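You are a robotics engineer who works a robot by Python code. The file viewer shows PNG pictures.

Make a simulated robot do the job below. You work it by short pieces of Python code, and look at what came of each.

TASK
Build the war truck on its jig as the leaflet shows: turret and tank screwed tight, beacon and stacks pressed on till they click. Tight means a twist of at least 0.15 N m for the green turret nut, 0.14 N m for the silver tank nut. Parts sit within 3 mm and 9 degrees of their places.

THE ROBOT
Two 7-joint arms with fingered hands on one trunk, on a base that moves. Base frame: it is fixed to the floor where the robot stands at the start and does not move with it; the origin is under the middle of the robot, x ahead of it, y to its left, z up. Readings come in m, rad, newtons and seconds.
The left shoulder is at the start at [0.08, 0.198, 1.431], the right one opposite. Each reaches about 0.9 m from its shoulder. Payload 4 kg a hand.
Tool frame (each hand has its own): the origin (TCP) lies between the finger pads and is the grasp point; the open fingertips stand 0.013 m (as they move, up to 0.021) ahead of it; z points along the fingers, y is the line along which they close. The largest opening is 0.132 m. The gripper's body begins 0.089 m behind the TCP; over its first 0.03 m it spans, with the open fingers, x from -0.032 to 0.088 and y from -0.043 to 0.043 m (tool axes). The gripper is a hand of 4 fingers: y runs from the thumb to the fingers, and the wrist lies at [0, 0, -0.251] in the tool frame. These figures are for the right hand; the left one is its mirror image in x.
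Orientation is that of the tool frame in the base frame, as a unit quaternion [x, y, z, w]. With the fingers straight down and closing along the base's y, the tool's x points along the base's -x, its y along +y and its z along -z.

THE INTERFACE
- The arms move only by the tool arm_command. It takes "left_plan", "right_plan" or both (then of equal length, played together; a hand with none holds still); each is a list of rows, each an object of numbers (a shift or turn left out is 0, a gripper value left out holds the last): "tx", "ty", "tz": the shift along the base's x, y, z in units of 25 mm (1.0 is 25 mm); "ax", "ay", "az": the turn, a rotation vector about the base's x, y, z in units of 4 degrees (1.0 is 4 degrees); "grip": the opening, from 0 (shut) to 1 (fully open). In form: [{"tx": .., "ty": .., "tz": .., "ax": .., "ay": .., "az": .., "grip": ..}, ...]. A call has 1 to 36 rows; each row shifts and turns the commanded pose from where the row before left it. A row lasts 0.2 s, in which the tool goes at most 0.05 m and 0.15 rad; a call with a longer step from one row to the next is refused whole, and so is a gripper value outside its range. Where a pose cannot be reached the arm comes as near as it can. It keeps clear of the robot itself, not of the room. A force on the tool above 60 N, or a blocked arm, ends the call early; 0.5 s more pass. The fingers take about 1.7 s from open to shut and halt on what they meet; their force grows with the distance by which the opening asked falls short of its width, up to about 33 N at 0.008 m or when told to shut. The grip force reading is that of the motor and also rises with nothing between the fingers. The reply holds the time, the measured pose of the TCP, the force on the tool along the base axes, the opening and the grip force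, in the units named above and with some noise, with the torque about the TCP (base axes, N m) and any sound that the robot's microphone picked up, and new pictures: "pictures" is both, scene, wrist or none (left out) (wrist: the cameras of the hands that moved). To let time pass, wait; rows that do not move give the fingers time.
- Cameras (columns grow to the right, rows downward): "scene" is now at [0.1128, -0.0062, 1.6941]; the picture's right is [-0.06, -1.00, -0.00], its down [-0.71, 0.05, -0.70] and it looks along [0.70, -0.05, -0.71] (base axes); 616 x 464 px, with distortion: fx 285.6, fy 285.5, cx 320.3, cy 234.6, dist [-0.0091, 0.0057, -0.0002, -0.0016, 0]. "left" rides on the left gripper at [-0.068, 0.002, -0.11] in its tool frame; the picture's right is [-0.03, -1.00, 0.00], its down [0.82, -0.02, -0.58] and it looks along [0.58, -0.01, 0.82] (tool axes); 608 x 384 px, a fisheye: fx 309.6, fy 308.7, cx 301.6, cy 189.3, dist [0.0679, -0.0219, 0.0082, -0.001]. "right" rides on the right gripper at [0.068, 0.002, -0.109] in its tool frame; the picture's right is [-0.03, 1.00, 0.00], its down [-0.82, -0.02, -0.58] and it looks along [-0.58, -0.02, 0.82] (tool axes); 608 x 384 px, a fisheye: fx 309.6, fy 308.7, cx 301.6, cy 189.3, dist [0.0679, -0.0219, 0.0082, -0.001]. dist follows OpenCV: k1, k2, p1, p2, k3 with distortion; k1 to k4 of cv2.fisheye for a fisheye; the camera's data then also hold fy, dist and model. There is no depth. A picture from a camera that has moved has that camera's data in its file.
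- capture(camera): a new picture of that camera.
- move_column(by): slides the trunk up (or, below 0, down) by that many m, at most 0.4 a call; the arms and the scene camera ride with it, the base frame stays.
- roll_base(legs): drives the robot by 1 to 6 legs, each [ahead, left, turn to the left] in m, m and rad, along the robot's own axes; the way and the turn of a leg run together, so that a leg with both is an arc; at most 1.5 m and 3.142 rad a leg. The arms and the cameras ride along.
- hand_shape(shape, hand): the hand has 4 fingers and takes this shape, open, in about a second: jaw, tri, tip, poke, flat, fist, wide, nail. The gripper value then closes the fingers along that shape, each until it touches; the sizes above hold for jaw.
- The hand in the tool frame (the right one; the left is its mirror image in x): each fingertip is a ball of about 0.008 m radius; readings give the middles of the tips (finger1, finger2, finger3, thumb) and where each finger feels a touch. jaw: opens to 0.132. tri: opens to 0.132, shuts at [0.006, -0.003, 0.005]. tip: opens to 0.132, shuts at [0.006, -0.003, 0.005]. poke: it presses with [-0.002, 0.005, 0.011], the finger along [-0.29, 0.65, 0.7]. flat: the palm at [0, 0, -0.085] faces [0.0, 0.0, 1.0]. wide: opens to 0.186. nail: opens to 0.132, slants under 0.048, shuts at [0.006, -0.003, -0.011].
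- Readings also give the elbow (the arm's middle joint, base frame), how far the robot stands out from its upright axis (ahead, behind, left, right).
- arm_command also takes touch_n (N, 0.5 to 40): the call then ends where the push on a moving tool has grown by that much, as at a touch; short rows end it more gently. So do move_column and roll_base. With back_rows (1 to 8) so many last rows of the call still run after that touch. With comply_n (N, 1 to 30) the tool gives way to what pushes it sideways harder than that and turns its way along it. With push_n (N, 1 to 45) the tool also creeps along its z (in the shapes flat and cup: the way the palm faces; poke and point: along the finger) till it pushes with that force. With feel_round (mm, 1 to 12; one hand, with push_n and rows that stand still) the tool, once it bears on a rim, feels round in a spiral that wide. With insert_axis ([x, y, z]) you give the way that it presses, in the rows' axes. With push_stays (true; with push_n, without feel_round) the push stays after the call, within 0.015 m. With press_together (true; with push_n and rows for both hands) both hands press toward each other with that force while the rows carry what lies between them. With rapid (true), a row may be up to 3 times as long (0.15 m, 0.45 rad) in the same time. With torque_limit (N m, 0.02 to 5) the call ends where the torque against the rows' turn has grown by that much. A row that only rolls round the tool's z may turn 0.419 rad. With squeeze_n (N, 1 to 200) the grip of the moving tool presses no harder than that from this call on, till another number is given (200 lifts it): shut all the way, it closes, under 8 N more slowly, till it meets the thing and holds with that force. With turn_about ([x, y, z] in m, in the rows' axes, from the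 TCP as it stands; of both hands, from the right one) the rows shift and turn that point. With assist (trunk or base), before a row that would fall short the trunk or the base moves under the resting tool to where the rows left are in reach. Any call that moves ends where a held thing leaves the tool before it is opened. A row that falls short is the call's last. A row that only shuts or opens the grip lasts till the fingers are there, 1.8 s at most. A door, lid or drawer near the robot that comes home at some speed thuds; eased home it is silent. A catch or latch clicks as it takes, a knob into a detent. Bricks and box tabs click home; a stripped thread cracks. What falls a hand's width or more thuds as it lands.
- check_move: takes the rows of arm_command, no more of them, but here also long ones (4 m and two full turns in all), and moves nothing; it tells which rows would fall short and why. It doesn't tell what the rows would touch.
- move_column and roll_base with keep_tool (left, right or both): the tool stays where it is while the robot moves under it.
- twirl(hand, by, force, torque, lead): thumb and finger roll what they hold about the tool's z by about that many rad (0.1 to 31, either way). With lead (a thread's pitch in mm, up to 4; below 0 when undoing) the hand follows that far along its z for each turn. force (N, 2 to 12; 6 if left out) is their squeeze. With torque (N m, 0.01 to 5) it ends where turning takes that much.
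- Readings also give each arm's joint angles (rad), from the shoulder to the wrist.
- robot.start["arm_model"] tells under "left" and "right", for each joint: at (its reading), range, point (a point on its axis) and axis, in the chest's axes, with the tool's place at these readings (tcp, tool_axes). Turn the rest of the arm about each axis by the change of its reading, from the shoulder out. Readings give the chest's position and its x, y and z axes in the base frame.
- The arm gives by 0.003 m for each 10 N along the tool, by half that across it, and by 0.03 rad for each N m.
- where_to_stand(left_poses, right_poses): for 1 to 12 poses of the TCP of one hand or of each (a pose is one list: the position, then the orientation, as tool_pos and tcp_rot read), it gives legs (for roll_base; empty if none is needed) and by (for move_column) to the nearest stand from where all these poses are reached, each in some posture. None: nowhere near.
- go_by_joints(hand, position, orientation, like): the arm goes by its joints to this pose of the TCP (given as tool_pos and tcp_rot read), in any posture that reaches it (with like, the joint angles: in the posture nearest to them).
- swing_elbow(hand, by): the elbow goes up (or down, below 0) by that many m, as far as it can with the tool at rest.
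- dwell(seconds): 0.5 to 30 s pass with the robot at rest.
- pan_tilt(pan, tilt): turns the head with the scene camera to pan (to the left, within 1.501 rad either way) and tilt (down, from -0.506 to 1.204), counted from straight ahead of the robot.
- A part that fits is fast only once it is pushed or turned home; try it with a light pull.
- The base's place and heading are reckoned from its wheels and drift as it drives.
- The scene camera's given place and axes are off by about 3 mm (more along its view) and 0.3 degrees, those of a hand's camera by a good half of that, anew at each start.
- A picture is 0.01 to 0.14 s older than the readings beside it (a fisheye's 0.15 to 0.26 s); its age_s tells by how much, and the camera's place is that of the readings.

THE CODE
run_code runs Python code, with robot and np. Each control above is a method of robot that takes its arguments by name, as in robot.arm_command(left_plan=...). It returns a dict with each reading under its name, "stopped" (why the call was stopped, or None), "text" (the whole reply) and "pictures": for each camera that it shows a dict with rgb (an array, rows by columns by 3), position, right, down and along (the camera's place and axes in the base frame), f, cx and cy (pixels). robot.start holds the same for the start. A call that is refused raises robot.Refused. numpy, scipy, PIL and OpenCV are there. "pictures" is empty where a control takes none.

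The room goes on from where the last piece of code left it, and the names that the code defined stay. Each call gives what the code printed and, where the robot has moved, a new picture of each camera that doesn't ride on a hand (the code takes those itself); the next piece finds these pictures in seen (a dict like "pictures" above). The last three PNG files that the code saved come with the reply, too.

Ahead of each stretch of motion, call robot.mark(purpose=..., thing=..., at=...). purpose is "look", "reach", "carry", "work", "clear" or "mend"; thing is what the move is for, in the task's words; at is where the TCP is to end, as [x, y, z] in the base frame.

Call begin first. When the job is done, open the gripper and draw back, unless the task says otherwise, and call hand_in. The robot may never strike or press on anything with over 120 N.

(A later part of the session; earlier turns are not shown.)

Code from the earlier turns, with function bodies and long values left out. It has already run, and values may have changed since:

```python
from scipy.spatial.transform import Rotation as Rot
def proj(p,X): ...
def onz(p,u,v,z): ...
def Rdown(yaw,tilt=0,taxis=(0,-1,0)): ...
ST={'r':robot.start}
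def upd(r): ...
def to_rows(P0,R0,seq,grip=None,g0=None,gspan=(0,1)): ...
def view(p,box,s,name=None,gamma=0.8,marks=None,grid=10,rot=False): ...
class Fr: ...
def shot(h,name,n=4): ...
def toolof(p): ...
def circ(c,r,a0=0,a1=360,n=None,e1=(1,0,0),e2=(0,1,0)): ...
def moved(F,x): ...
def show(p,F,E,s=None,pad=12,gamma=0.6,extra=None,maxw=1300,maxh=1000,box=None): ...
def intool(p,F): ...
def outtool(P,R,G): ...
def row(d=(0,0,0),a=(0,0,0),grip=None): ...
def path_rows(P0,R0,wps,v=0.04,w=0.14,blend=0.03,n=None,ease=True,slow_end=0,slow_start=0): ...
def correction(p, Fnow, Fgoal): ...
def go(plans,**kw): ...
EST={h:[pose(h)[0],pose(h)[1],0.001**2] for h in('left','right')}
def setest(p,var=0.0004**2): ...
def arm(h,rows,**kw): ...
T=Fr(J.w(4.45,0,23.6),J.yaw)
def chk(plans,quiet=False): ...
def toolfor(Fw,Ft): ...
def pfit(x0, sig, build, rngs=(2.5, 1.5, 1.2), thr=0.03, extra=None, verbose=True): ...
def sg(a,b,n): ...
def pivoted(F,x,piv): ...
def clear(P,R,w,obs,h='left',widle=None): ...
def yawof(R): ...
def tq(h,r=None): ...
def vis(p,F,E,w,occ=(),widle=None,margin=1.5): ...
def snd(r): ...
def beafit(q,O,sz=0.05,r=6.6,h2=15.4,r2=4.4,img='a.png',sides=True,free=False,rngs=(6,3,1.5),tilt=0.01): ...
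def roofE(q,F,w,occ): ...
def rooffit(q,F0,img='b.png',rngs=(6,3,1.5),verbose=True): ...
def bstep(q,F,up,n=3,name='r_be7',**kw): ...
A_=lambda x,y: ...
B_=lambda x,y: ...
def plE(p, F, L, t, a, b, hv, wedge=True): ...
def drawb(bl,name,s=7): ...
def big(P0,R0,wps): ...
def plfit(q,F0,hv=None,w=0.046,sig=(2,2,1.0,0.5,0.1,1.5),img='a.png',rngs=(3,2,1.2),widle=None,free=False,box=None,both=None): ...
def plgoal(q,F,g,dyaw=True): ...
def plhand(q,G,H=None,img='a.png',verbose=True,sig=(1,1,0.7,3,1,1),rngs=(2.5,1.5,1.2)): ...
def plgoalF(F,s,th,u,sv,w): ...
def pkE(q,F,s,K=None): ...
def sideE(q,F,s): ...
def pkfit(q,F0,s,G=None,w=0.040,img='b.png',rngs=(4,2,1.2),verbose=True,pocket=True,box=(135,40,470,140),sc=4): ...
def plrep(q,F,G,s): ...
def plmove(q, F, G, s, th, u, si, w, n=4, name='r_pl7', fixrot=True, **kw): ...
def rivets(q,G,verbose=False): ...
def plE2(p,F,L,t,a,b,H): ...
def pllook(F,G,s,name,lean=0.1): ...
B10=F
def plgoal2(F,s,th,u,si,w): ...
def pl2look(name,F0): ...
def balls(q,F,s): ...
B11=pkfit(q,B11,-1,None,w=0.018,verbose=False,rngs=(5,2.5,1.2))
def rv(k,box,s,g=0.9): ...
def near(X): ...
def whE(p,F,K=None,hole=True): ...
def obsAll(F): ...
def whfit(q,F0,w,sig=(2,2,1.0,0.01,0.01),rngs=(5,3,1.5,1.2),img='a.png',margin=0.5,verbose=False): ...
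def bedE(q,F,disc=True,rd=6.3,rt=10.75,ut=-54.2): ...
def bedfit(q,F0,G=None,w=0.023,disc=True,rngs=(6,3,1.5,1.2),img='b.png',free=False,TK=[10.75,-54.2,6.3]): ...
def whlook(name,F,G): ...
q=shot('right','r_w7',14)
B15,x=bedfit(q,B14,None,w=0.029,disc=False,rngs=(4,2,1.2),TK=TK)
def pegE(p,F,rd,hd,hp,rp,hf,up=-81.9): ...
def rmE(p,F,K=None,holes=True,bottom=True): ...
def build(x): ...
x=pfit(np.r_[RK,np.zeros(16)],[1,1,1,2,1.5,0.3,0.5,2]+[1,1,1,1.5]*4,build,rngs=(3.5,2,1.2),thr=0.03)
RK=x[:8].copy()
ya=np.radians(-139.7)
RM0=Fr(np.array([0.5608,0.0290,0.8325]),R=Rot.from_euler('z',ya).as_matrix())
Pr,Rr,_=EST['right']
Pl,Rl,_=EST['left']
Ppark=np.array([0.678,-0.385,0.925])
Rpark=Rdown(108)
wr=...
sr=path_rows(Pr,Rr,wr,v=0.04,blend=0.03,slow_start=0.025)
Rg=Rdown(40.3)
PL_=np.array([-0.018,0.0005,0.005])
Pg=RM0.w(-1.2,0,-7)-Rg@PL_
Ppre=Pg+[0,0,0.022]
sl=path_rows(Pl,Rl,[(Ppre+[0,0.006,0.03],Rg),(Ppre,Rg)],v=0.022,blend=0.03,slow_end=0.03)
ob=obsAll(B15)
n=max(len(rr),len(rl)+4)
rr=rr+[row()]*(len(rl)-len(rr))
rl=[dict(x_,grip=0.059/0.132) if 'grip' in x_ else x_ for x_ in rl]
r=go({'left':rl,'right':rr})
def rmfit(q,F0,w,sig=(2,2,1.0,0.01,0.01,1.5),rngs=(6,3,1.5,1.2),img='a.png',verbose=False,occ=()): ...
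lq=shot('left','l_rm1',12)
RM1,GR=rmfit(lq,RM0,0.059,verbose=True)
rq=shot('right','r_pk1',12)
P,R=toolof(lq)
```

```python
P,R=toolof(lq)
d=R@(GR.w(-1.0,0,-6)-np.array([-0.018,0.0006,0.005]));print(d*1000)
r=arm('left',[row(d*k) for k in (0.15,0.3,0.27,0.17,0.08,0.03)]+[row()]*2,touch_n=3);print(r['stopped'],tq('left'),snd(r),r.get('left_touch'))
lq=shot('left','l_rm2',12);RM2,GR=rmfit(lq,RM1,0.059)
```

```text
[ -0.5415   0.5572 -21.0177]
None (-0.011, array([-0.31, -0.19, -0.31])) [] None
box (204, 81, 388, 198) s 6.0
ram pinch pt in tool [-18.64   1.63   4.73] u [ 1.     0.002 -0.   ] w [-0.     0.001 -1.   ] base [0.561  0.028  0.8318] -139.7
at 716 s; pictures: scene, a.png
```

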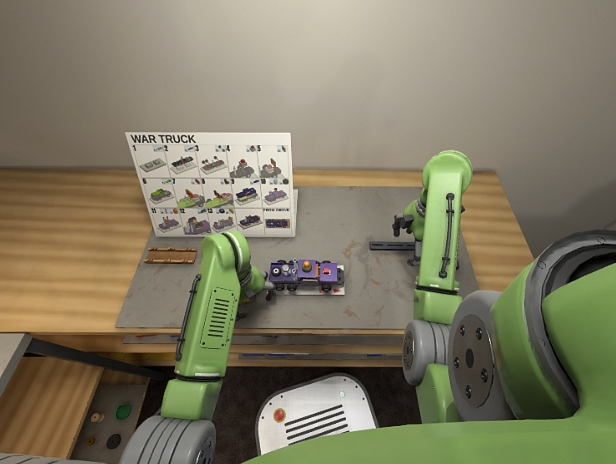

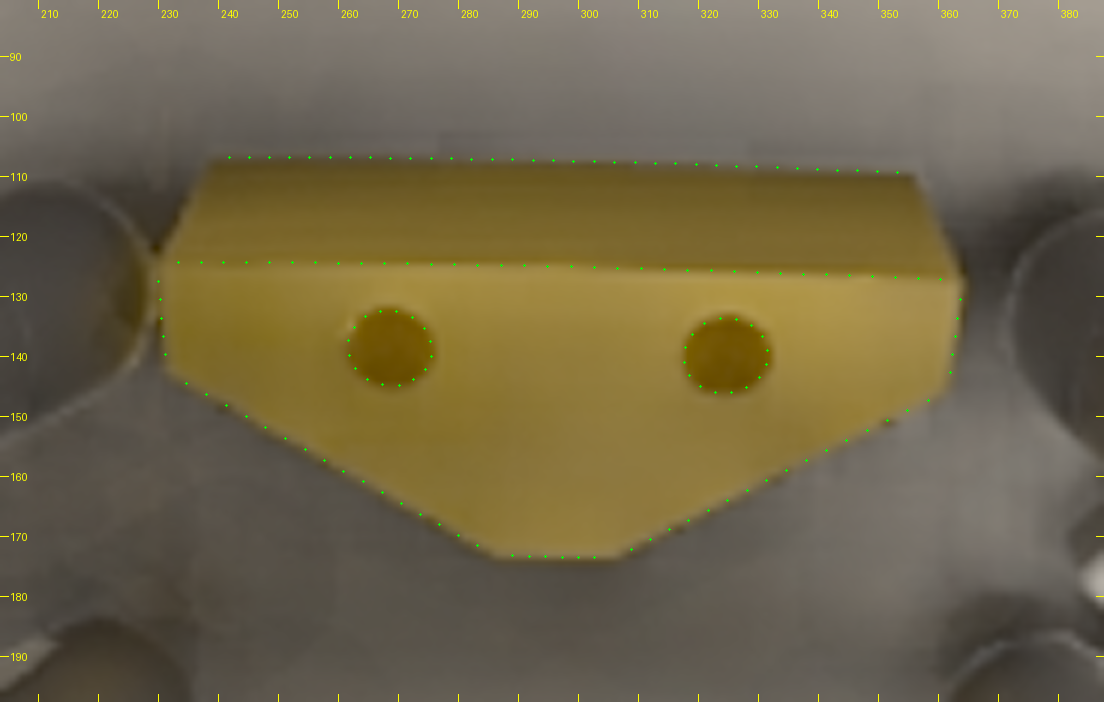

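```python
r=arm('left',[row(grip=0.042/0.132),row(),row()],squeeze_n=5);print(r['stopped'],tq('left'),snd(r),r.get('left_touch'),r['left_gripper_width'],r['left_grip_force'])
lq=shot('left','l_rm3',12);RM3,GR=rmfit(lq,RM2,0.050,sig=(2,2,1,1,1,1.5))
setest(lq);P,R,_=EST['left']
# truck frame: mean of the recent fits, levelled
Bs=[B10,B11,B15];yw=np.mean([b.yaw for b in Bs]);print([(b.O,round(b.yaw,2)) for b in Bs])
BN=Fr(np.array([np.mean([b.O[0] for b in Bs]),np.mean([b.O[1] for b in Bs]),0.8536]),R=Rot.from_euler('z',yw,degrees=True).as_matrix())
view(rq,(255,255,345,345),11,'c.png',0.6,marks=[(BN.w(np.array([[84.2,s_*11.05,w] for s_ in(1,-1) for w in(-7.8,3.2)]+[[77.1,s_*25.87,w] for s_ in(1,-1) for w in(0,19)])),(255,0,0))])
```

```text
None (0.037, array([-0.12,  0.11,  0.07])) [] [[-0.0187, 0.0259, 0.0055], None, None, [-0.0175, -0.0265, 0.0058]] 0.0428 4.7
box (208, 81, 392, 198) s 6.0
ram pinch pt in tool [-18.61   0.13   4.55] u [1.    0.005 0.003] w [ 0.003 -0.002 -1.   ] base [0.5619 0.0268 0.8321] -139.8
[(array([ 0.6157, -0.1257,  0.8517]), np.float64(-89.29)), (array([ 0.6173, -0.1254,  0.8523]), np.float64(-89.45)), (array([ 0.6169, -0.1246,  0.8556]), np.float64(-89.79))]
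at 717 s; pictures: scene, a.png, c.png
```

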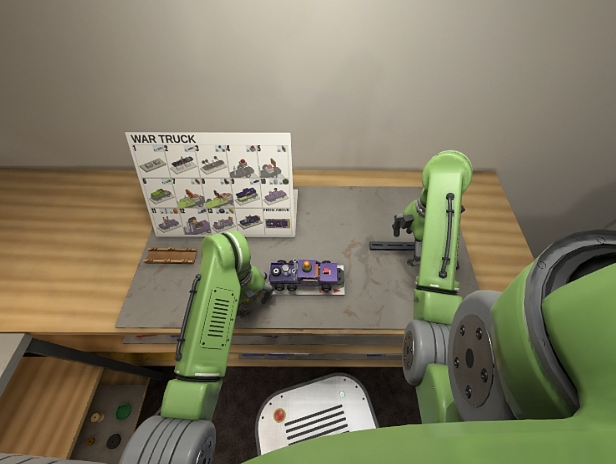

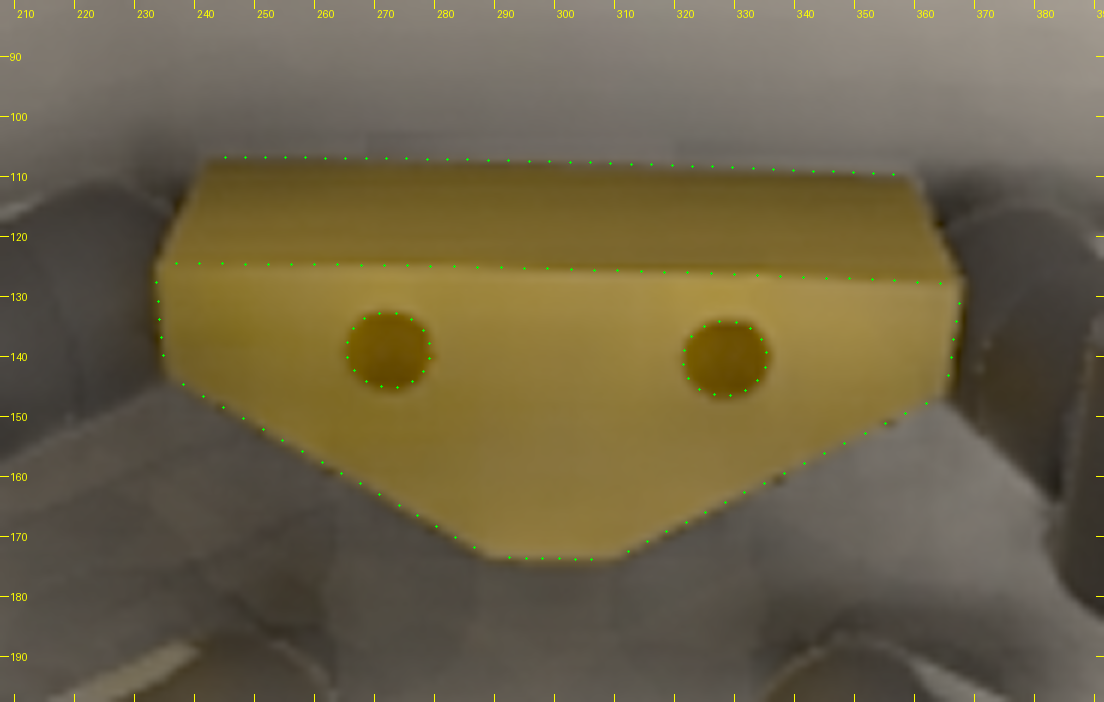

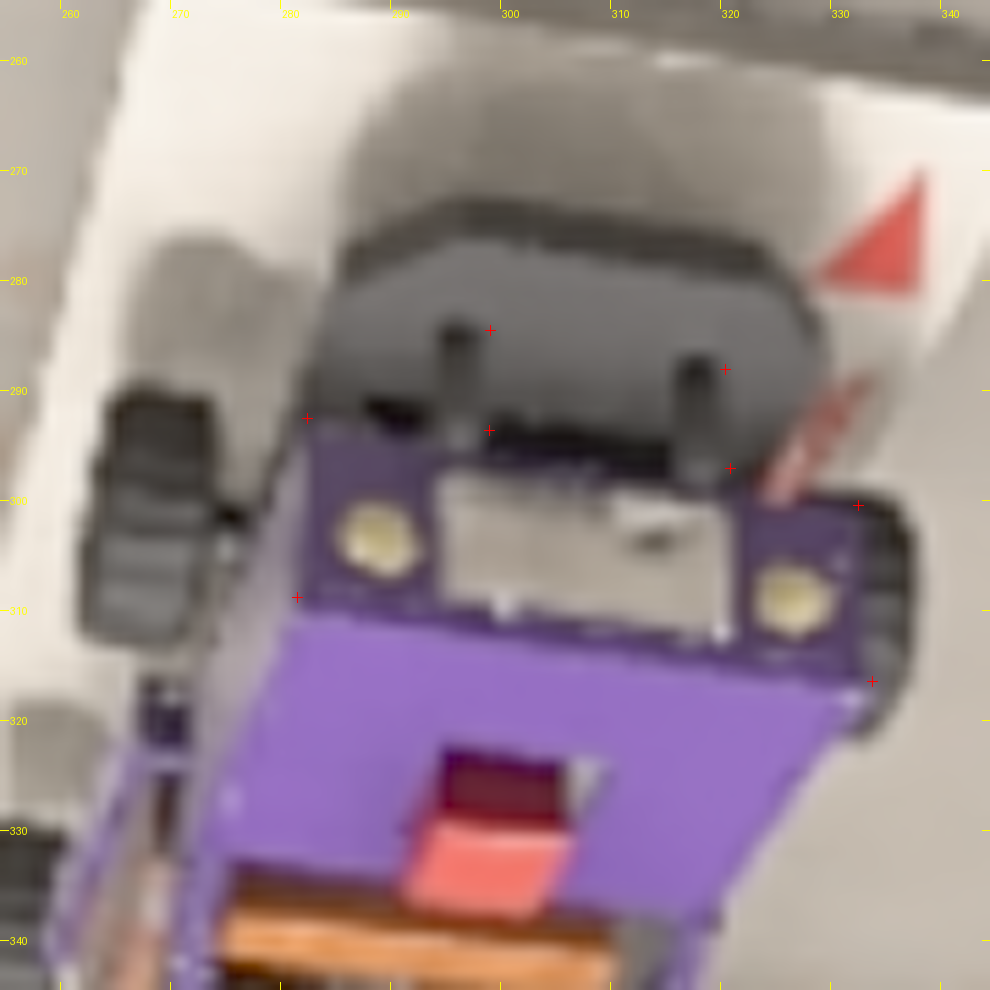

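```python
pegT=[T.w(84.2,s_*11.05,11) for s_ in(1,-1)];print([BN.l(p_).round(2) for p_ in pegT])
print([proj(rq,p_)[0].round(1) for p_ in pegT],[proj(rq,T.w(84.2,s_*11.05,0))[0].round(1) for s_ in(1,-1)])
Fend=Fr(T.w(84.2,0,19.7),R=T.R);Pend,Rend=toolfor(Fend,GR)
Fpre=Fr(T.w(98,0,19.7+30),R=T.R);Pn,Rn=toolfor(Fpre,GR);print(Pn,yawof(Rn),Pend)
ob=obsAll(BN);ob['jig']=(T,(-112,-43,-34),(101,48,-27));ob['spare']=(BN,'cw',(-81.9,0),12.7,(7,18))
wps=[(P+[-0.004,0.004,0.05],R),(np.array([0.545,-0.07,0.925]),Rdown(60)),(np.array([0.575,-0.205,0.93]),Rdown(84)),(Pn+[-0.008,-0.001,0.014],Rn),(Pn,Rn)]
seq=path_rows(P,R,wps,v=0.04,blend=0.03,slow_start=0.03,slow_end=0.05)
for Pp,Rp in seq:
    Fq=outtool(Pp,Rp,GR);print(Pp.round(3),round(yawof(Rp)),min(clear(Pp,Rp,0.05,ob,'left',0.042).items(),key=lambda a:a[1]),BN.l(Fq.w(-6,26,-19.7)).round(0))
rows=to_rows(P,R,seq)+[row()]*2;print(len(rows),chk({'left':rows}),chk({'left':to_rows(P,R,seq+[(Pend,Rend)])}))
print(sorted(clear(Pend,Rend,0.05,ob,'left',0.042).items(),key=lambda a:a[1])[:3])
```

```text
[array([82.43, 13.96,  3.17]), array([83.09, -8.13,  3.17])]
[array([295.6, 294.2]), array([317.8, 297.3])] [array([295.8, 285.1]), array([317.4, 288.3])]
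[ 0.6217 -0.2392  0.8941] 92.48186969709596 [ 0.6211 -0.2254  0.8641]
[0.549 0.016 0.834] 40 ('wh-71-1', 10.1) [-137.  -32.  -38.]
[0.547 0.017 0.856] 40 ('bed', 20.6) [-138.  -34.  -16.]
[0.545 0.001 0.889] 44 ('bed', 18.0) [-124.  -36.   17.]
[ 0.545 -0.034  0.907] 52 ('bed', 28.5) [-94. -36.  35.]
[ 0.547 -0.071  0.922] 60 ('stack-1', 19.8) [-62. -35.  50.]
[ 0.554 -0.109  0.926] 67 ('stack-1', 15.2) [-28. -30.  55.]
[ 0.562 -0.148  0.928] 74 ('beacon', 6.8) [  7. -23.  56.]
[ 0.571 -0.186  0.929] 81 ('beacon', 33.3) [ 42. -16.  57.]
[ 0.59  -0.219  0.921] 87 ('hood', 35.6) [72.  0. 49.]
[ 0.612 -0.237  0.908] 92 ('hood', 26.2) [88. 20. 36.]
[ 0.62  -0.239  0.897] 92 ('hood', 19.7) [90. 28. 25.]
[ 0.622 -0.239  0.894] 92 ('hood', 18.2) [90. 29. 22.]
14 every row is in reach every row is in reach
[('nose', -1.9), ('hood', -0.5), ('wh491', 12.8)]
at 717 s; pictures: scene
```

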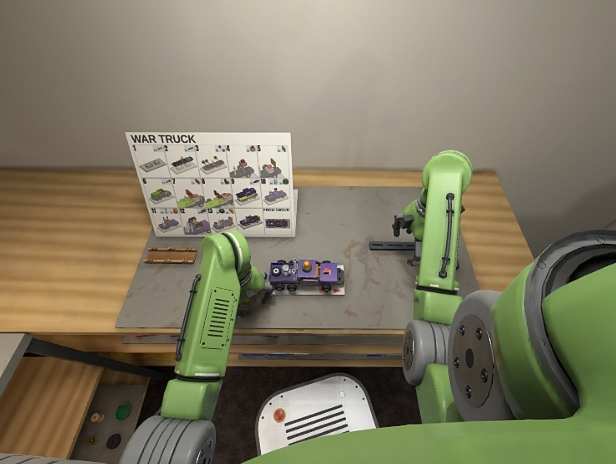

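```python
wps=[(P+[-0.006,0.005,0.05],R),(np.array([0.535,-0.07,0.93]),Rdown(60)),(np.array([0.555,-0.20,0.935]),Rdown(84)),(Pn+[-0.008,-0.001,0.014],Rn),(Pn,Rn)]
seq=path_rows(P,R,wps,v=0.038,blend=0.03,slow_start=0.03,slow_end=0.05)
dense=path_rows(P,R,wps,v=0.01,blend=0.03)
mn=sorted([min(clear(Pp,Rp,0.05,ob,'left',0.042).items(),key=lambda a:a[1]) for Pp,Rp in dense[4:]],key=lambda a:a[1]);print(mn[:6])
assert min(m[1] for m in mn if m[0] in('beacon','stack-1'))>15
rows=to_rows(P,R,seq)+[row()]*2
robot.mark(purpose='carry',thing='ram',at=list(map(float,Pend)))
r=go({'left':rows});print(r['stopped'],tq('left'),snd(r),r.get('left_touch'),r['left_gripper_width'],r['left_grip_force'])
lq=shot('left','l_rm4',14);P,R=toolof(lq)
RM4,GR=rmfit(lq,outtool(P,R,GR),0.050,sig=(1,1,1,2,1,1),rngs=(3,1.5,1.2),img='c.png')
view(lq,(200,10,400,180),6,'a.png',0.55,marks=[(np.array(pegT),(255,0,0)),(BN.w(np.array([[77.1,25.87,19],[77.1,-25.87,19]])),(0,255,0))])
rq=shot('right','r_pk2',12);view(rq,(245,235,375,345),9,'b.png',0.6)
```

```text
[('hood', 18.2), ('beacon', 19.6), ('hood', 19.9), ('beacon', 20.1), ('bed', 20.8), ('bed', 20.8)]
None (-0.029, array([ 0.08, -0.08, -0.07])) [] [[-0.0174, 0.0261, 0.0059], None, None, [-0.0183, -0.0263, 0.0046]] 0.0433 4.9
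box (207, 80, 390, 198) s 6.0
ram pinch pt in tool [-18.74   0.7    4.8 ] u [1.    0.009 0.017] w [ 0.017 -0.003 -1.   ] base [ 0.6204 -0.2211  0.8966] -88.3
at 721 s; pictures: scene, c.png, a.png, b.png
```

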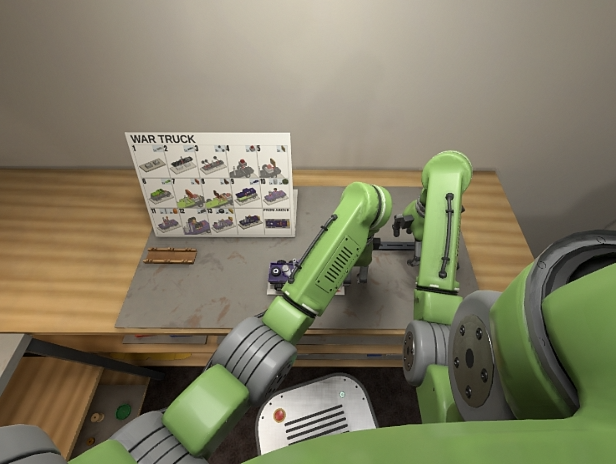

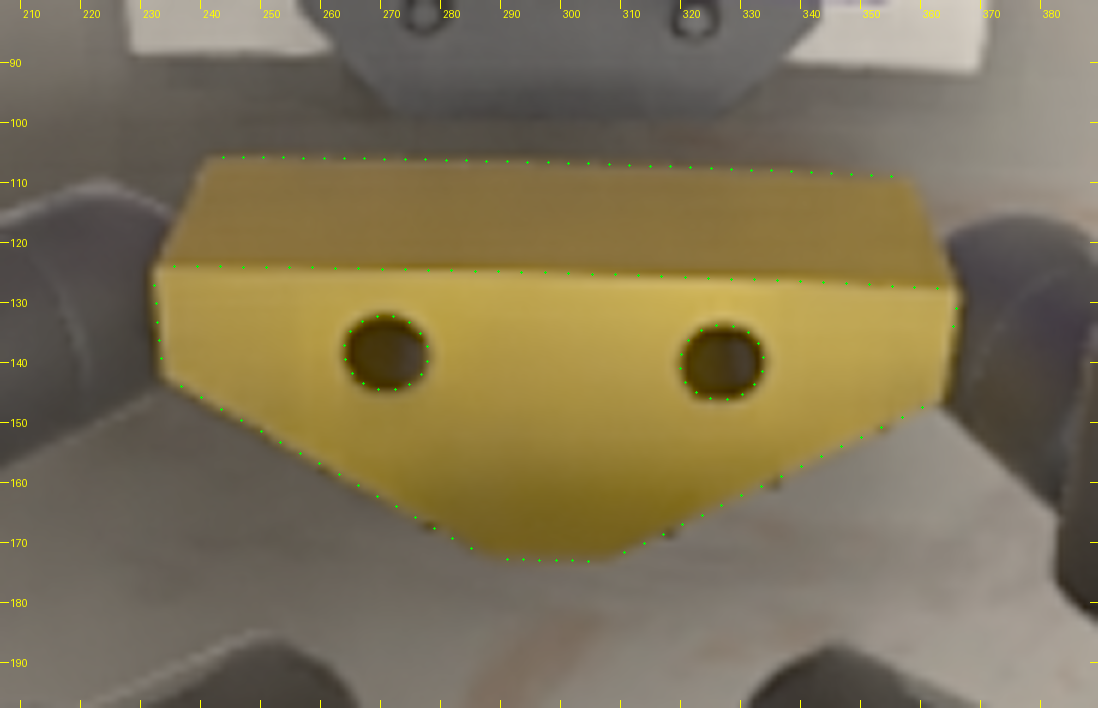

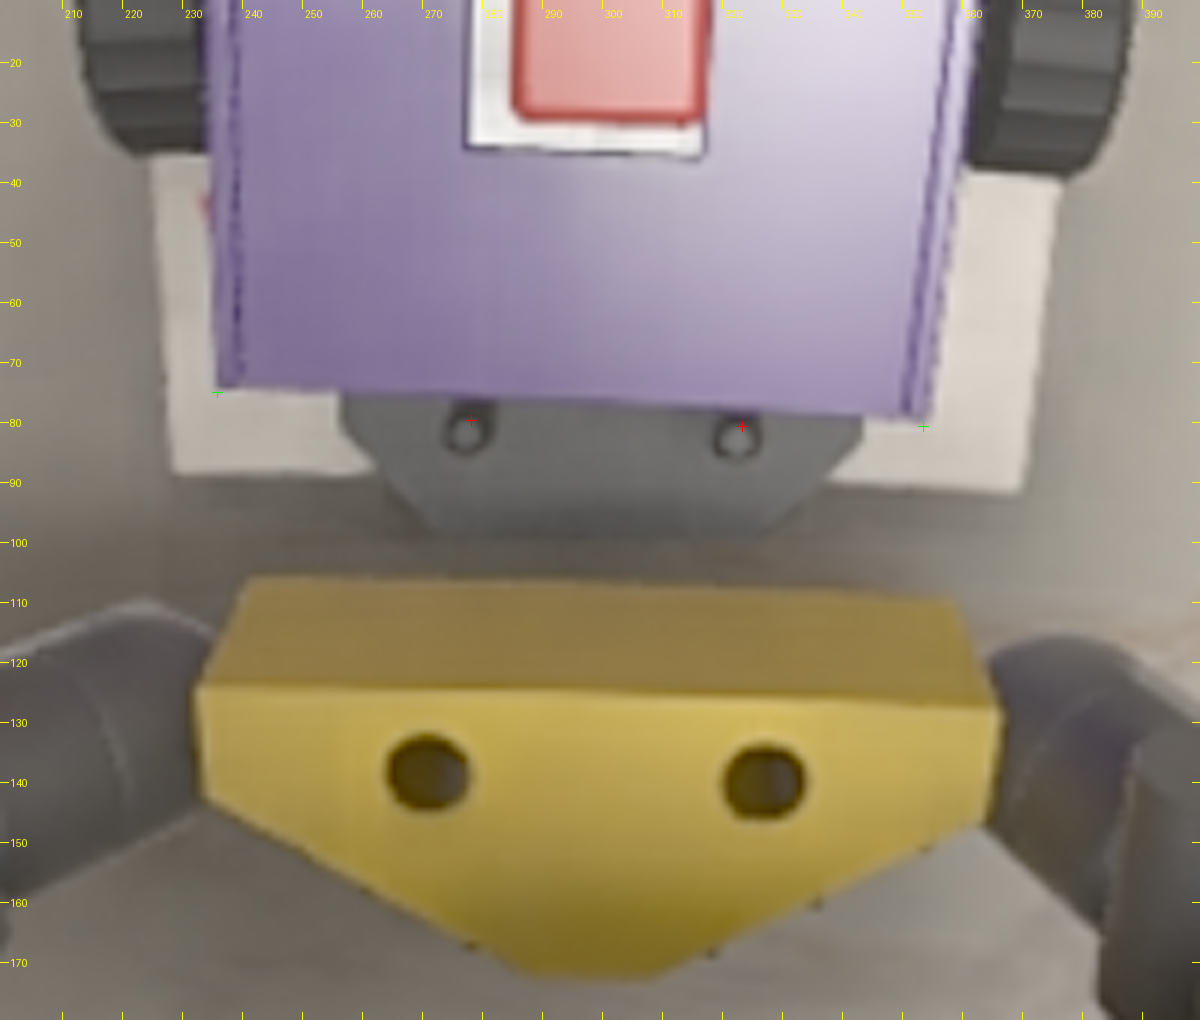

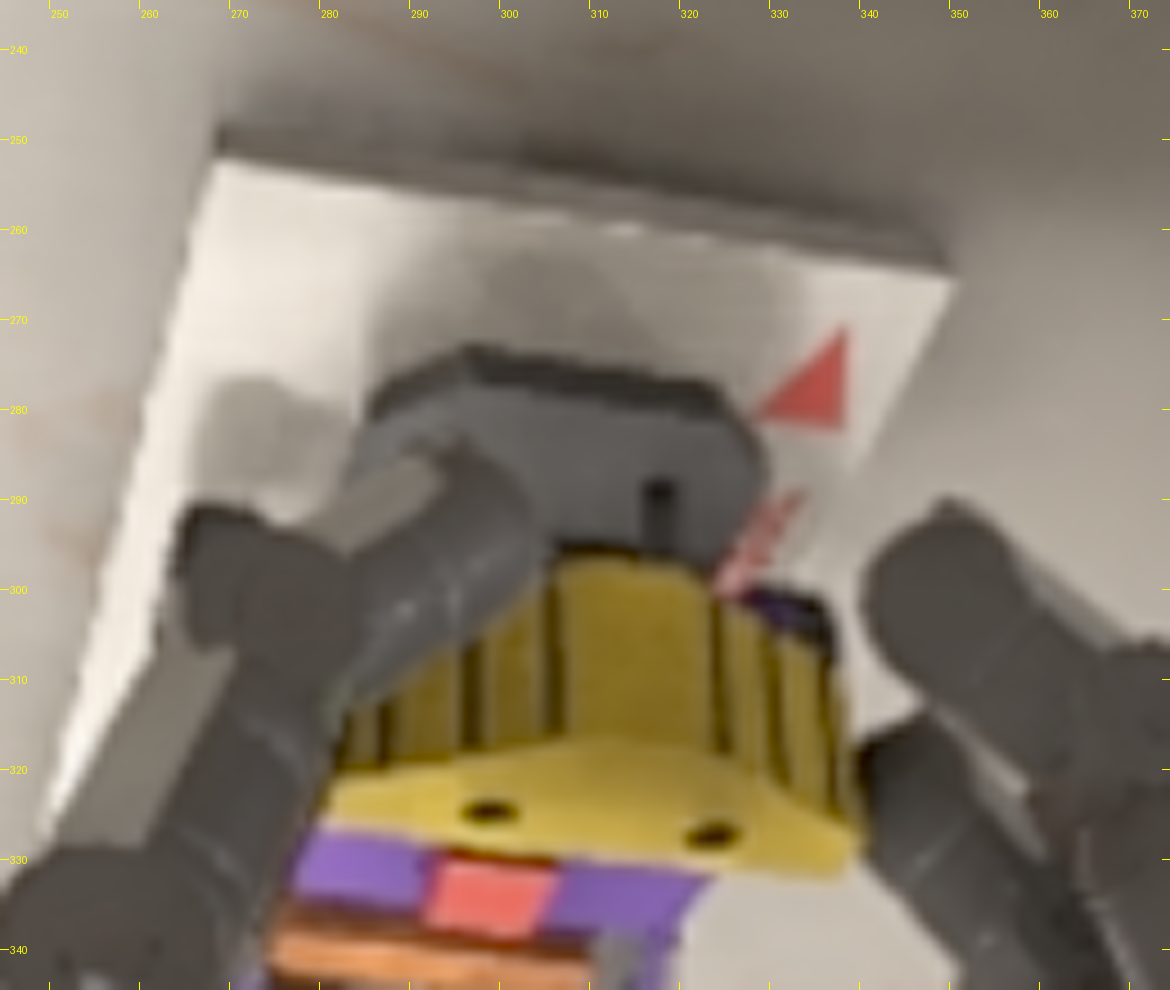

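```python
def hoodE(): return np.vstack([sg((77.1,-24.5,19),(77.1,24.5,19),36)]+[sg((38,s_*25.87,19),(76,s_*25.87,19),26) for s_ in(1,-1)])
def hoodfit(q,F0,G,rngs=(4,2,1.2),img='a.png',verbose=False,extra=None,sig=(2,2,1.5,0.2,0.2,1.2)):
    P,R=toolof(q);E=vis(q,F0,hoodE(),0.05,widle=0.042);piv=np.array([70,0,19.])
    x=pfit(np.zeros(6),list(sig),lambda x:[(q,pivoted(F0,x,piv),E)],rngs=rngs,thr=0.02,verbose=verbose);F=pivoted(F0,x,piv)
    if img: show(q,F,E,box=(205,10,395,180),s=6,gamma=0.6,extra=extra(F) if extra else None).save(img)
    return F
H1=hoodfit(lq,BN,GR,verbose=True)
# peg tops
pk=[]
for uv in ((322.3,82.6),(277.4,81.5)):
    X0=np.array(onz(lq,*uv,H1.w(84,0,3.2)[2])).ravel();F0=Fr(X0,R=H1.R);c=F0.l(lq['position']);a=np.degrees(np.arctan2(c[1],c[0]))
    E=circ((0,0,-0.5),2.2,a+80,a+280,n=14)
    x=pfit(np.zeros(3),[1,1,0.3],lambda x:[(lq,moved(F0,np.r_[x[:2],0,0,0,0]),circ((0,0,-0.5),2.2+x[2],a+80,a+280,n=14))],rngs=(1.5,1.2),thr=0.02)
    pk.append(H1.l(moved(F0,np.r_[x[:2],0,0,0,0]).O));print('by eye',H1.l(X0),'fit',pk[-1])
print(np.linalg.norm(pk[0]-pk[1]),np.degrees(np.arctan2(-(pk[0]-pk[1])[0],(pk[0]-pk[1])[1])),H1.O,H1.yaw,H1.l(lq['position']))
view(lq,(265,68,335,96),18,'b.png',0.6,marks=[(H1.w(circ(p_,2.2,n=30)[:,:3]),(255,0,0),1) for p_ in pk])
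```

```text
x [-0.64  0.08  1.05  0.01 -0.04  0.24] 
sd [0.09 0.06 0.26 0.2  0.2  0.18] ['79/79 med 0.20']
box (205, 10, 395, 180) s 6.0
x [ 0.19  0.05 -0.04] 
sd [0.2  0.12 0.13] ['14/14 med 0.07']
by eye [83.8404 13.3027  3.1981] fit [84.0293 13.355   3.1981]
x [ 0.19 -0.08 -0.08] 
sd [0.22 0.12 0.15] ['14/14 med 0.09']
by eye [84.3348 -8.5468  3.201 ] fit [84.524  -8.6252  3.201 ]
21.985725036545833 1.2894875352019735 [ 0.6164 -0.1246  0.8546] -89.26596647387927 [ 42.5713   1.0562 152.1868]
at 721 s; pictures: a.png, b.png
```

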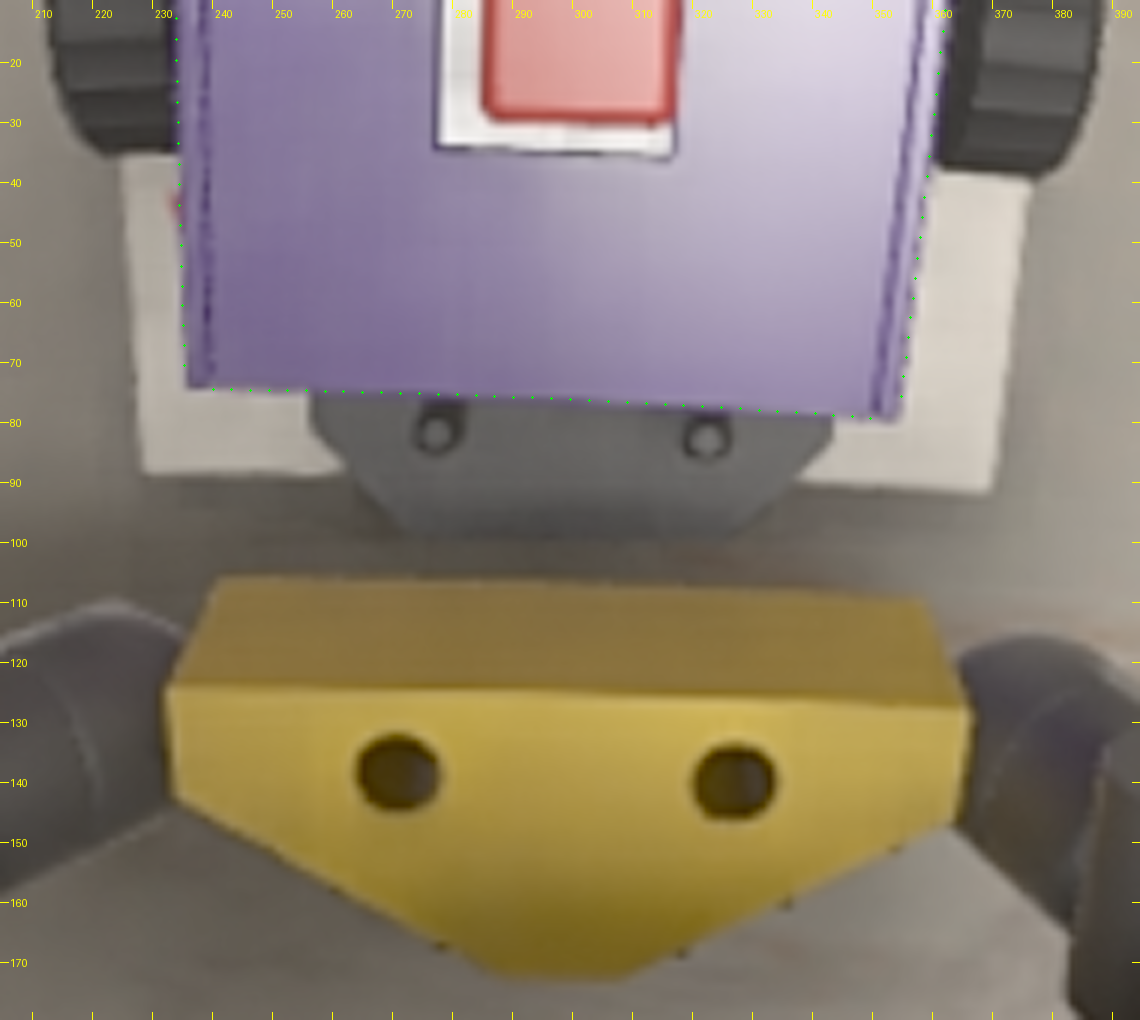

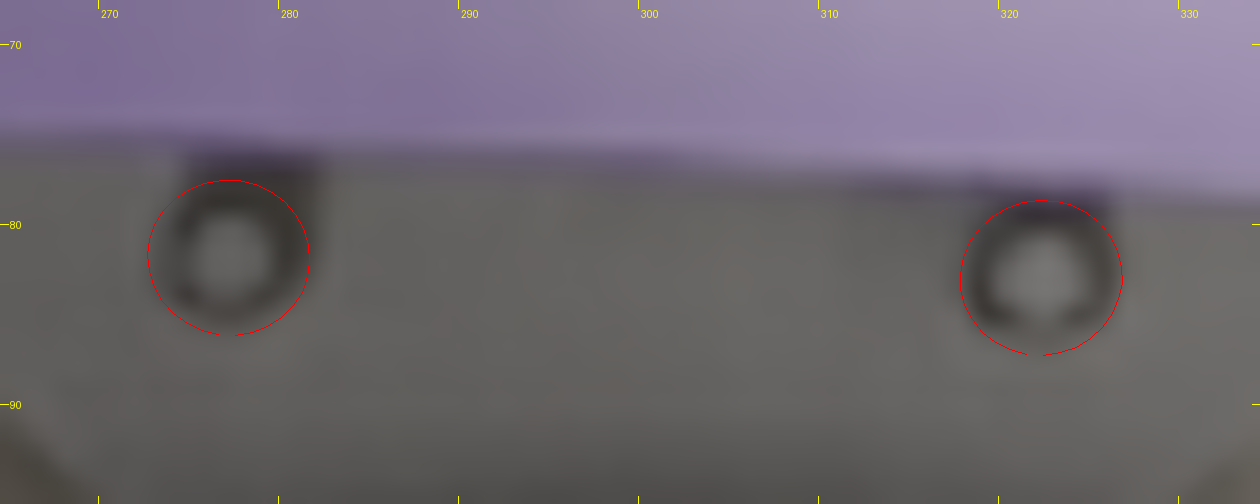

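```python
PM=(pk[0]+pk[1])/2
def rmgoal(F,du,wb,dv=0): return Fr(F.w(PM[0]+du,PM[1]+dv,wb+19.7),R=F.R@Rot.from_euler('z',1.3,degrees=True).as_matrix())
def rmrep(q,F,G):
    P,R=toolof(q);Fq=outtool(P,R,G);m=[F.l(Fq.w(0,s_*11.05,-19.7))-p_ for s_,p_ in zip((1,-1),pk)]
    print('mouth-peg L',m[0].round(2),'R',m[1].round(2),'axis',(F.R.T@Fq.R[:,2]).round(3),'rear-left gap bottom/top',(F.l(Fq.w(-6.1,23.5,-19.7))[0]-77.1).round(2),(F.l(Fq.w(-6.1,23.5,0))[0]-77.1).round(2));return Fq
def rmlook(name,F,G,rngs=(5,2.5,1.2)):
    q=shot('left',name,14);P,R=toolof(q)
    E=rmE(q,outtool(P,R,G),bottom=False);F0=outtool(P,R,G);E=vis(q,F0,E,0.05,margin=0.7);piv=np.array([-0.6,0,-6.])
    x=pfit(np.zeros(6),[0.5,1,0.4,0.5,0.5,0.7],lambda x:[(q,pivoted(F0,x,piv),E)],rngs=(2.5,1.5,1.2),thr=0.03,verbose=False);Fq=pivoted(F0,x,piv);G=intool(q,Fq)
    print('pinch pt in tool',(G.w(-1.2,0,-6)*1000).round(2),G.R[:,2].round(3))
    F2=hoodfit(q,F,G,rngs=rngs,extra=lambda F_:[(Fq.w(E[:,:3]),(255,0,0))]);rmrep(q,F2,G)
    rq=shot('right',name+'r',10);view(rq,(255,255,355,335),11,'b.png',0.6)
    return q,F2,G
Fq=rmrep(lq,H1,GR);d,a=correction(lq,Fq,rmgoal(H1,1.6,6.4));print(d*1000,a)
ks=[(0.15,0.2),(0.27,0.32),(0.27,0.26),(0.18,0.14),(0.09,0.06),(0.04,0.02)]
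r=arm('left',[row(d*np.array([kh,kh,kv]),a*kv) for kh,kv in ks]+[row()]*2);print(r['stopped'],tq('left'),snd(r),r.get('left_touch'))
lq,H2,GR=rmlook('l_rm5',H1,GR)
```

```text
mouth-peg L [11.97  0.44 19.  ] R [11.85  0.32 19.02] axis [0.016 0.001 1.   ] rear-left gap bottom/top 12.59 12.9
[ -0.4343  10.5936 -15.5396] [-0.8986 -0.0943  0.3423]
None (0.01, array([-0.01, -0.18, -0.46])) [] [[-0.0179, 0.0254, 0.0063], None, None, [-0.0182, -0.0263, 0.0049]]
pinch pt in tool [-18.74   0.7    4.81] [ 0.017 -0.001 -1.   ]
box (205, 10, 395, 180) s 6.0
mouth-peg L [ 0.61 -0.77  1.89] R [ 0.73 -0.88  1.72] axis [ 0.003 -0.007  1.   ] rear-left gap bottom/top 1.1 1.15
at 723 s; pictures: scene, a.png, b.png
```

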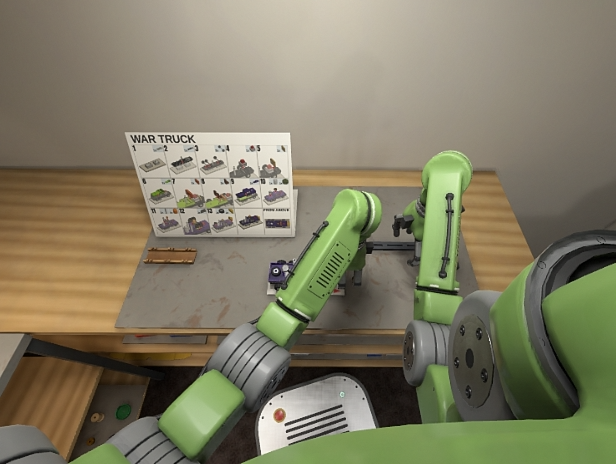

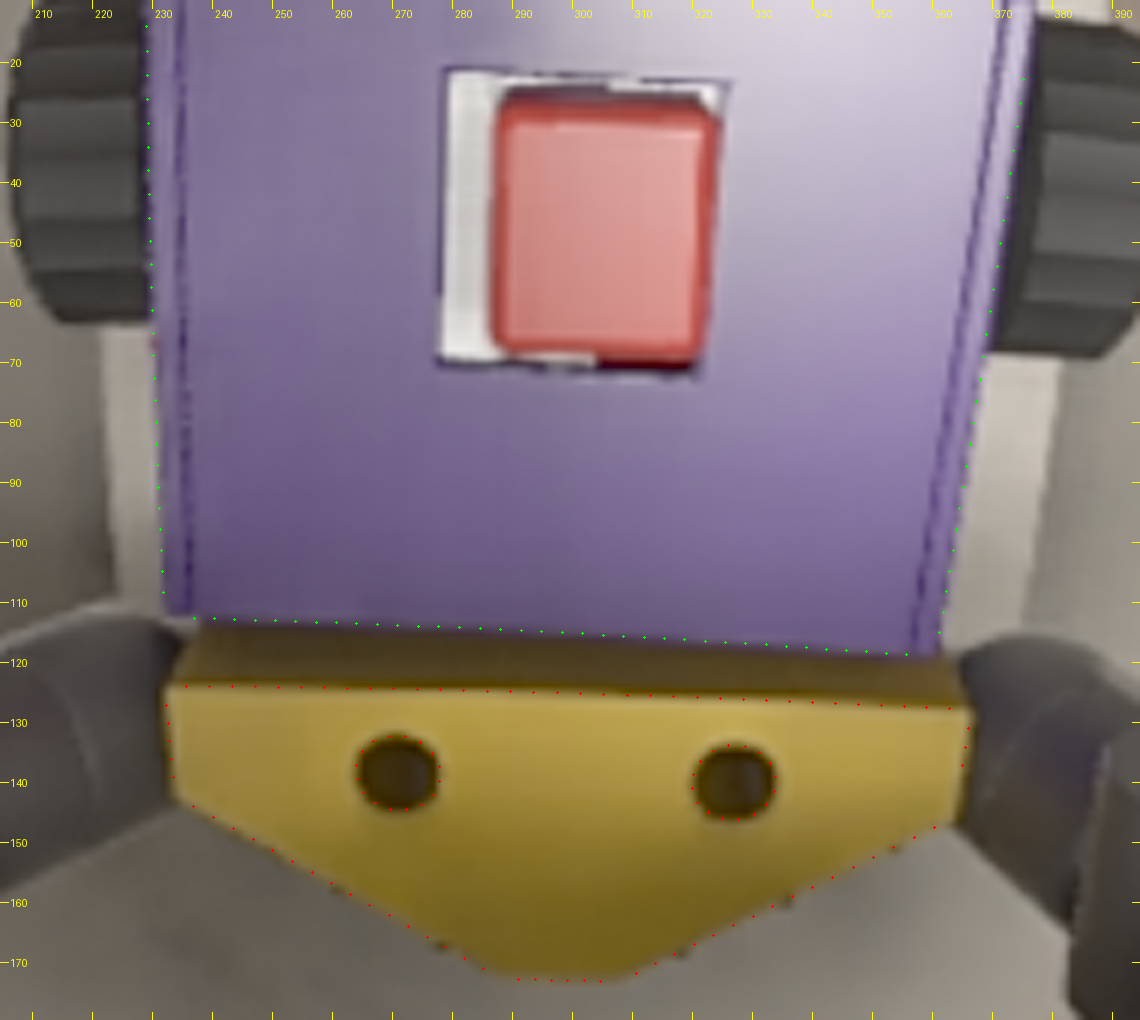

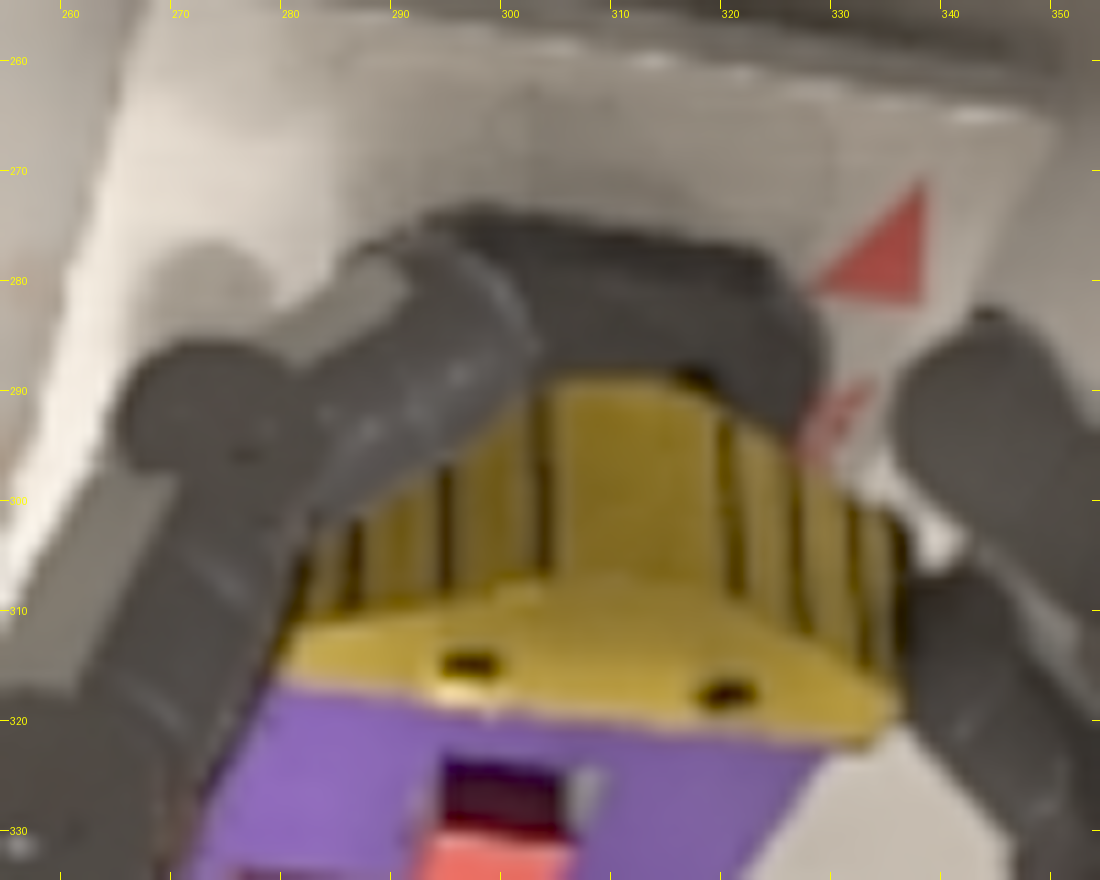

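```python
d1=H2.w(-0.45,0.8,-0.3)-H2.w(0,0,0);d2=H2.w(0,0,-6.0)-H2.w(0,0,0)
r=arm('left',[row(d1*0.6),row(d1*0.4)]+[row(d2*k) for k in (0.15,0.17,0.17,0.17,0.17,0.17)]+[row()]*2,touch_n=1.8);print(r['stopped'],tq('left'),snd(r),r.get('left_touch'))
lq,H3,GR=rmlook('l_rm6',H2,GR)
```

```text
None (-0.037, array([-0.35, -0.39, -0.45])) [] [[-0.0184, 0.0269, 0.0055], None, None, [-0.0181, -0.0256, 0.0057]]
pinch pt in tool [-18.71  -0.18   5.51] [ 0.026 -0.003 -1.   ]
box (205, 10, 395, 180) s 6.0
mouth-peg L [-0.75  0.35 -5.21] R [-0.83  0.24 -5.38] axis [ 0.012 -0.008  1.   ] rear-left gap bottom/top -0.15 0.08
at 726 s; pictures: scene, a.png, b.png
```

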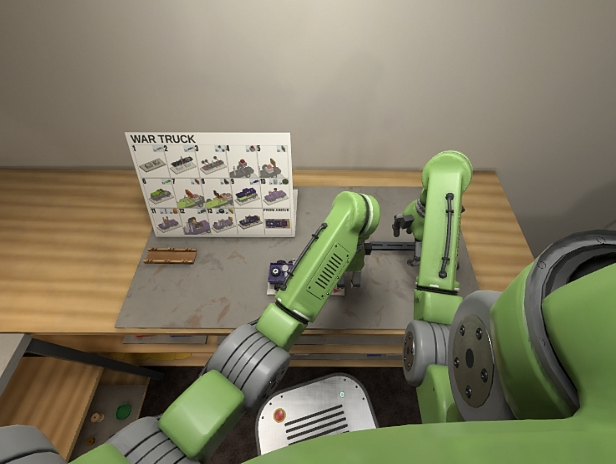

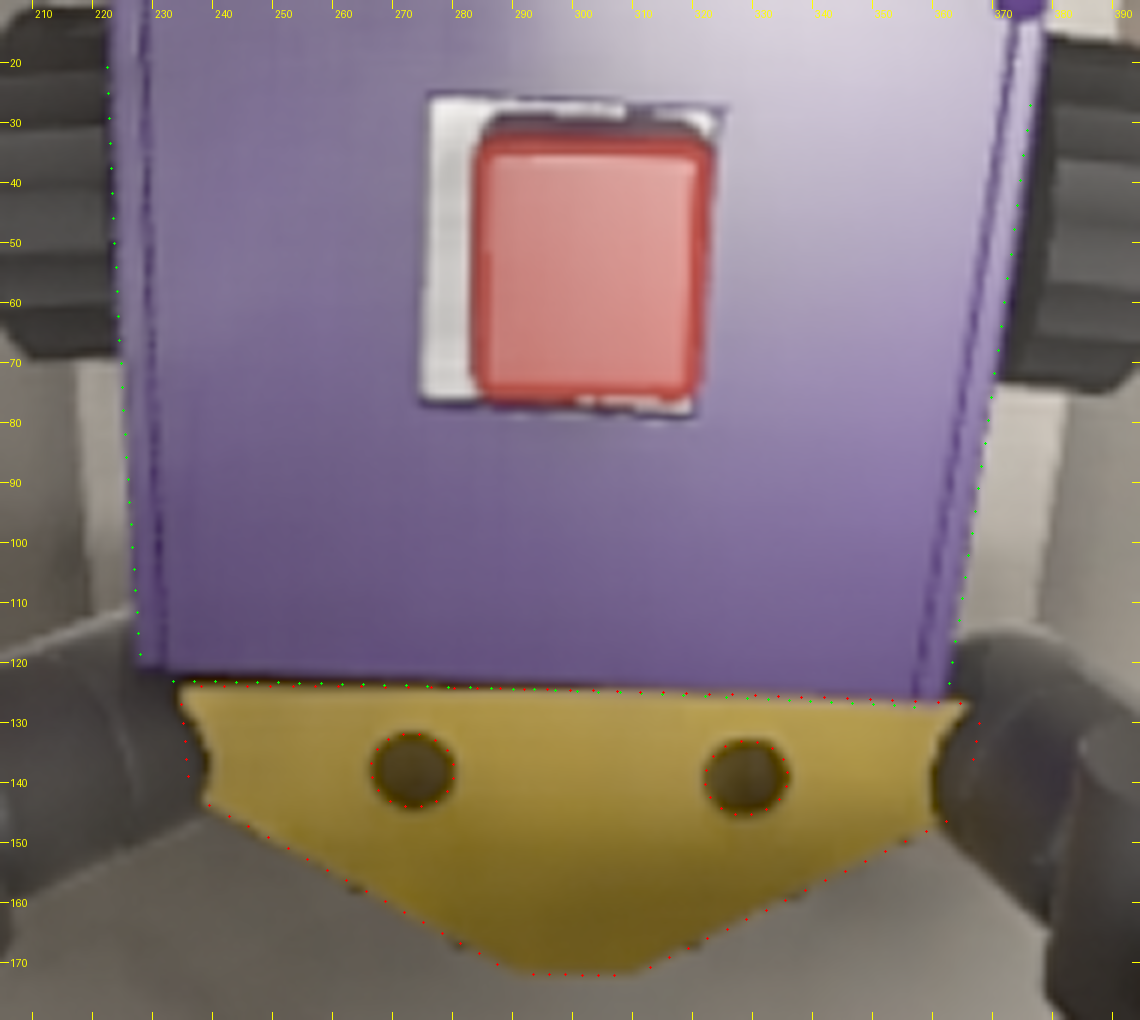

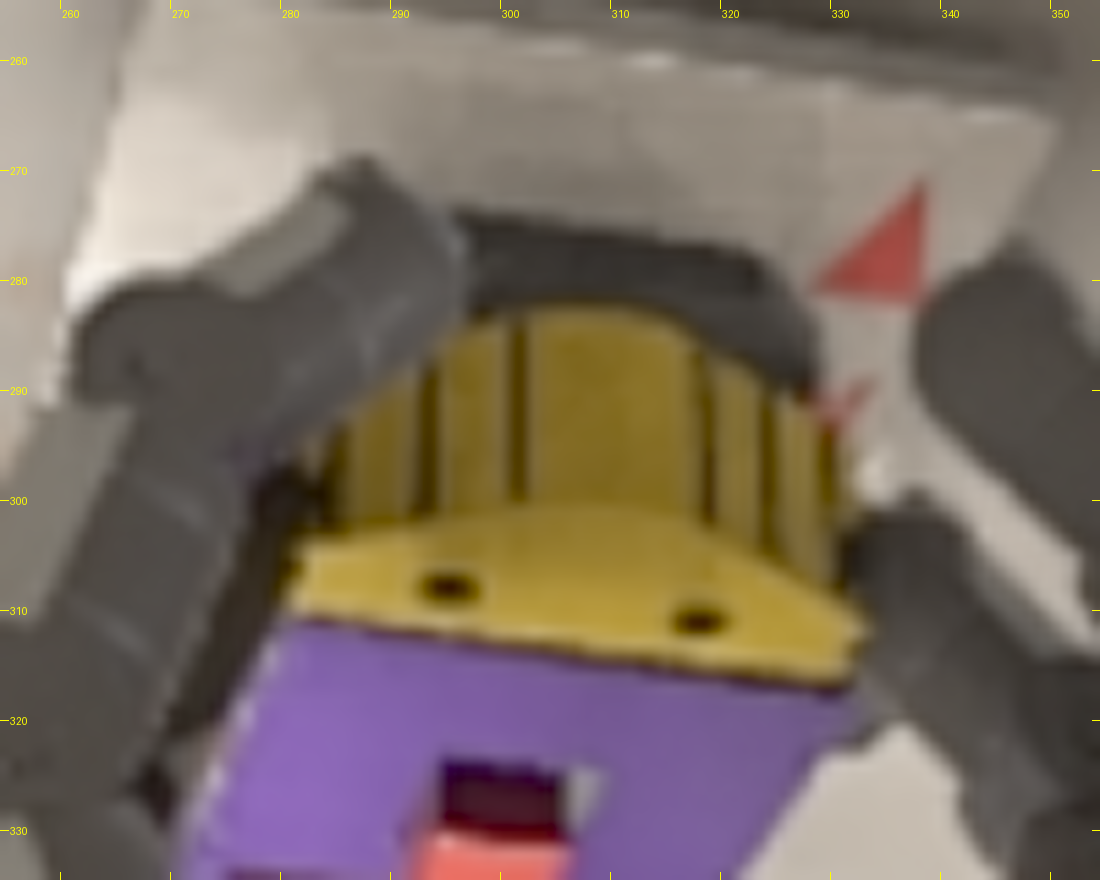

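```python
print(ST['r']['left_gripper_width'],ST['r']['left_grip_force'])
d2=H3.w(0.4,0,-7.0)-H3.w(0,0,0)
r=arm('left',[row(d2*k) for k in (0.18,0.2,0.2,0.16,0.13,0.13)]+[row()]*2,touch_n=2.2);print(r['stopped'],tq('left'),snd(r),r.get('left_touch'),r['left_gripper_width'],r['left_grip_force'])
lq,H4,GR=rmlook('l_rm7',H3,GR)
```

```text
0.0405 0.4
None (-0.001, array([-0.1 ,  0.59,  0.84])) [] [[-0.0188, 0.0257, 0.0064], None, None, [-0.0187, -0.0256, 0.004]] 0.0409 0.7
pinch pt in tool [-19.16   0.08   6.17] [ 0.031 -0.005 -0.999]
box (205, 10, 395, 180) s 6.0
mouth-peg L [  0.16   0.68 -11.95] R [  0.58   0.58 -12.08] axis [ 0.018 -0.005  1.   ] rear-left gap bottom/top 0.47 0.82
at 727 s; pictures: scene, a.png, b.png
```

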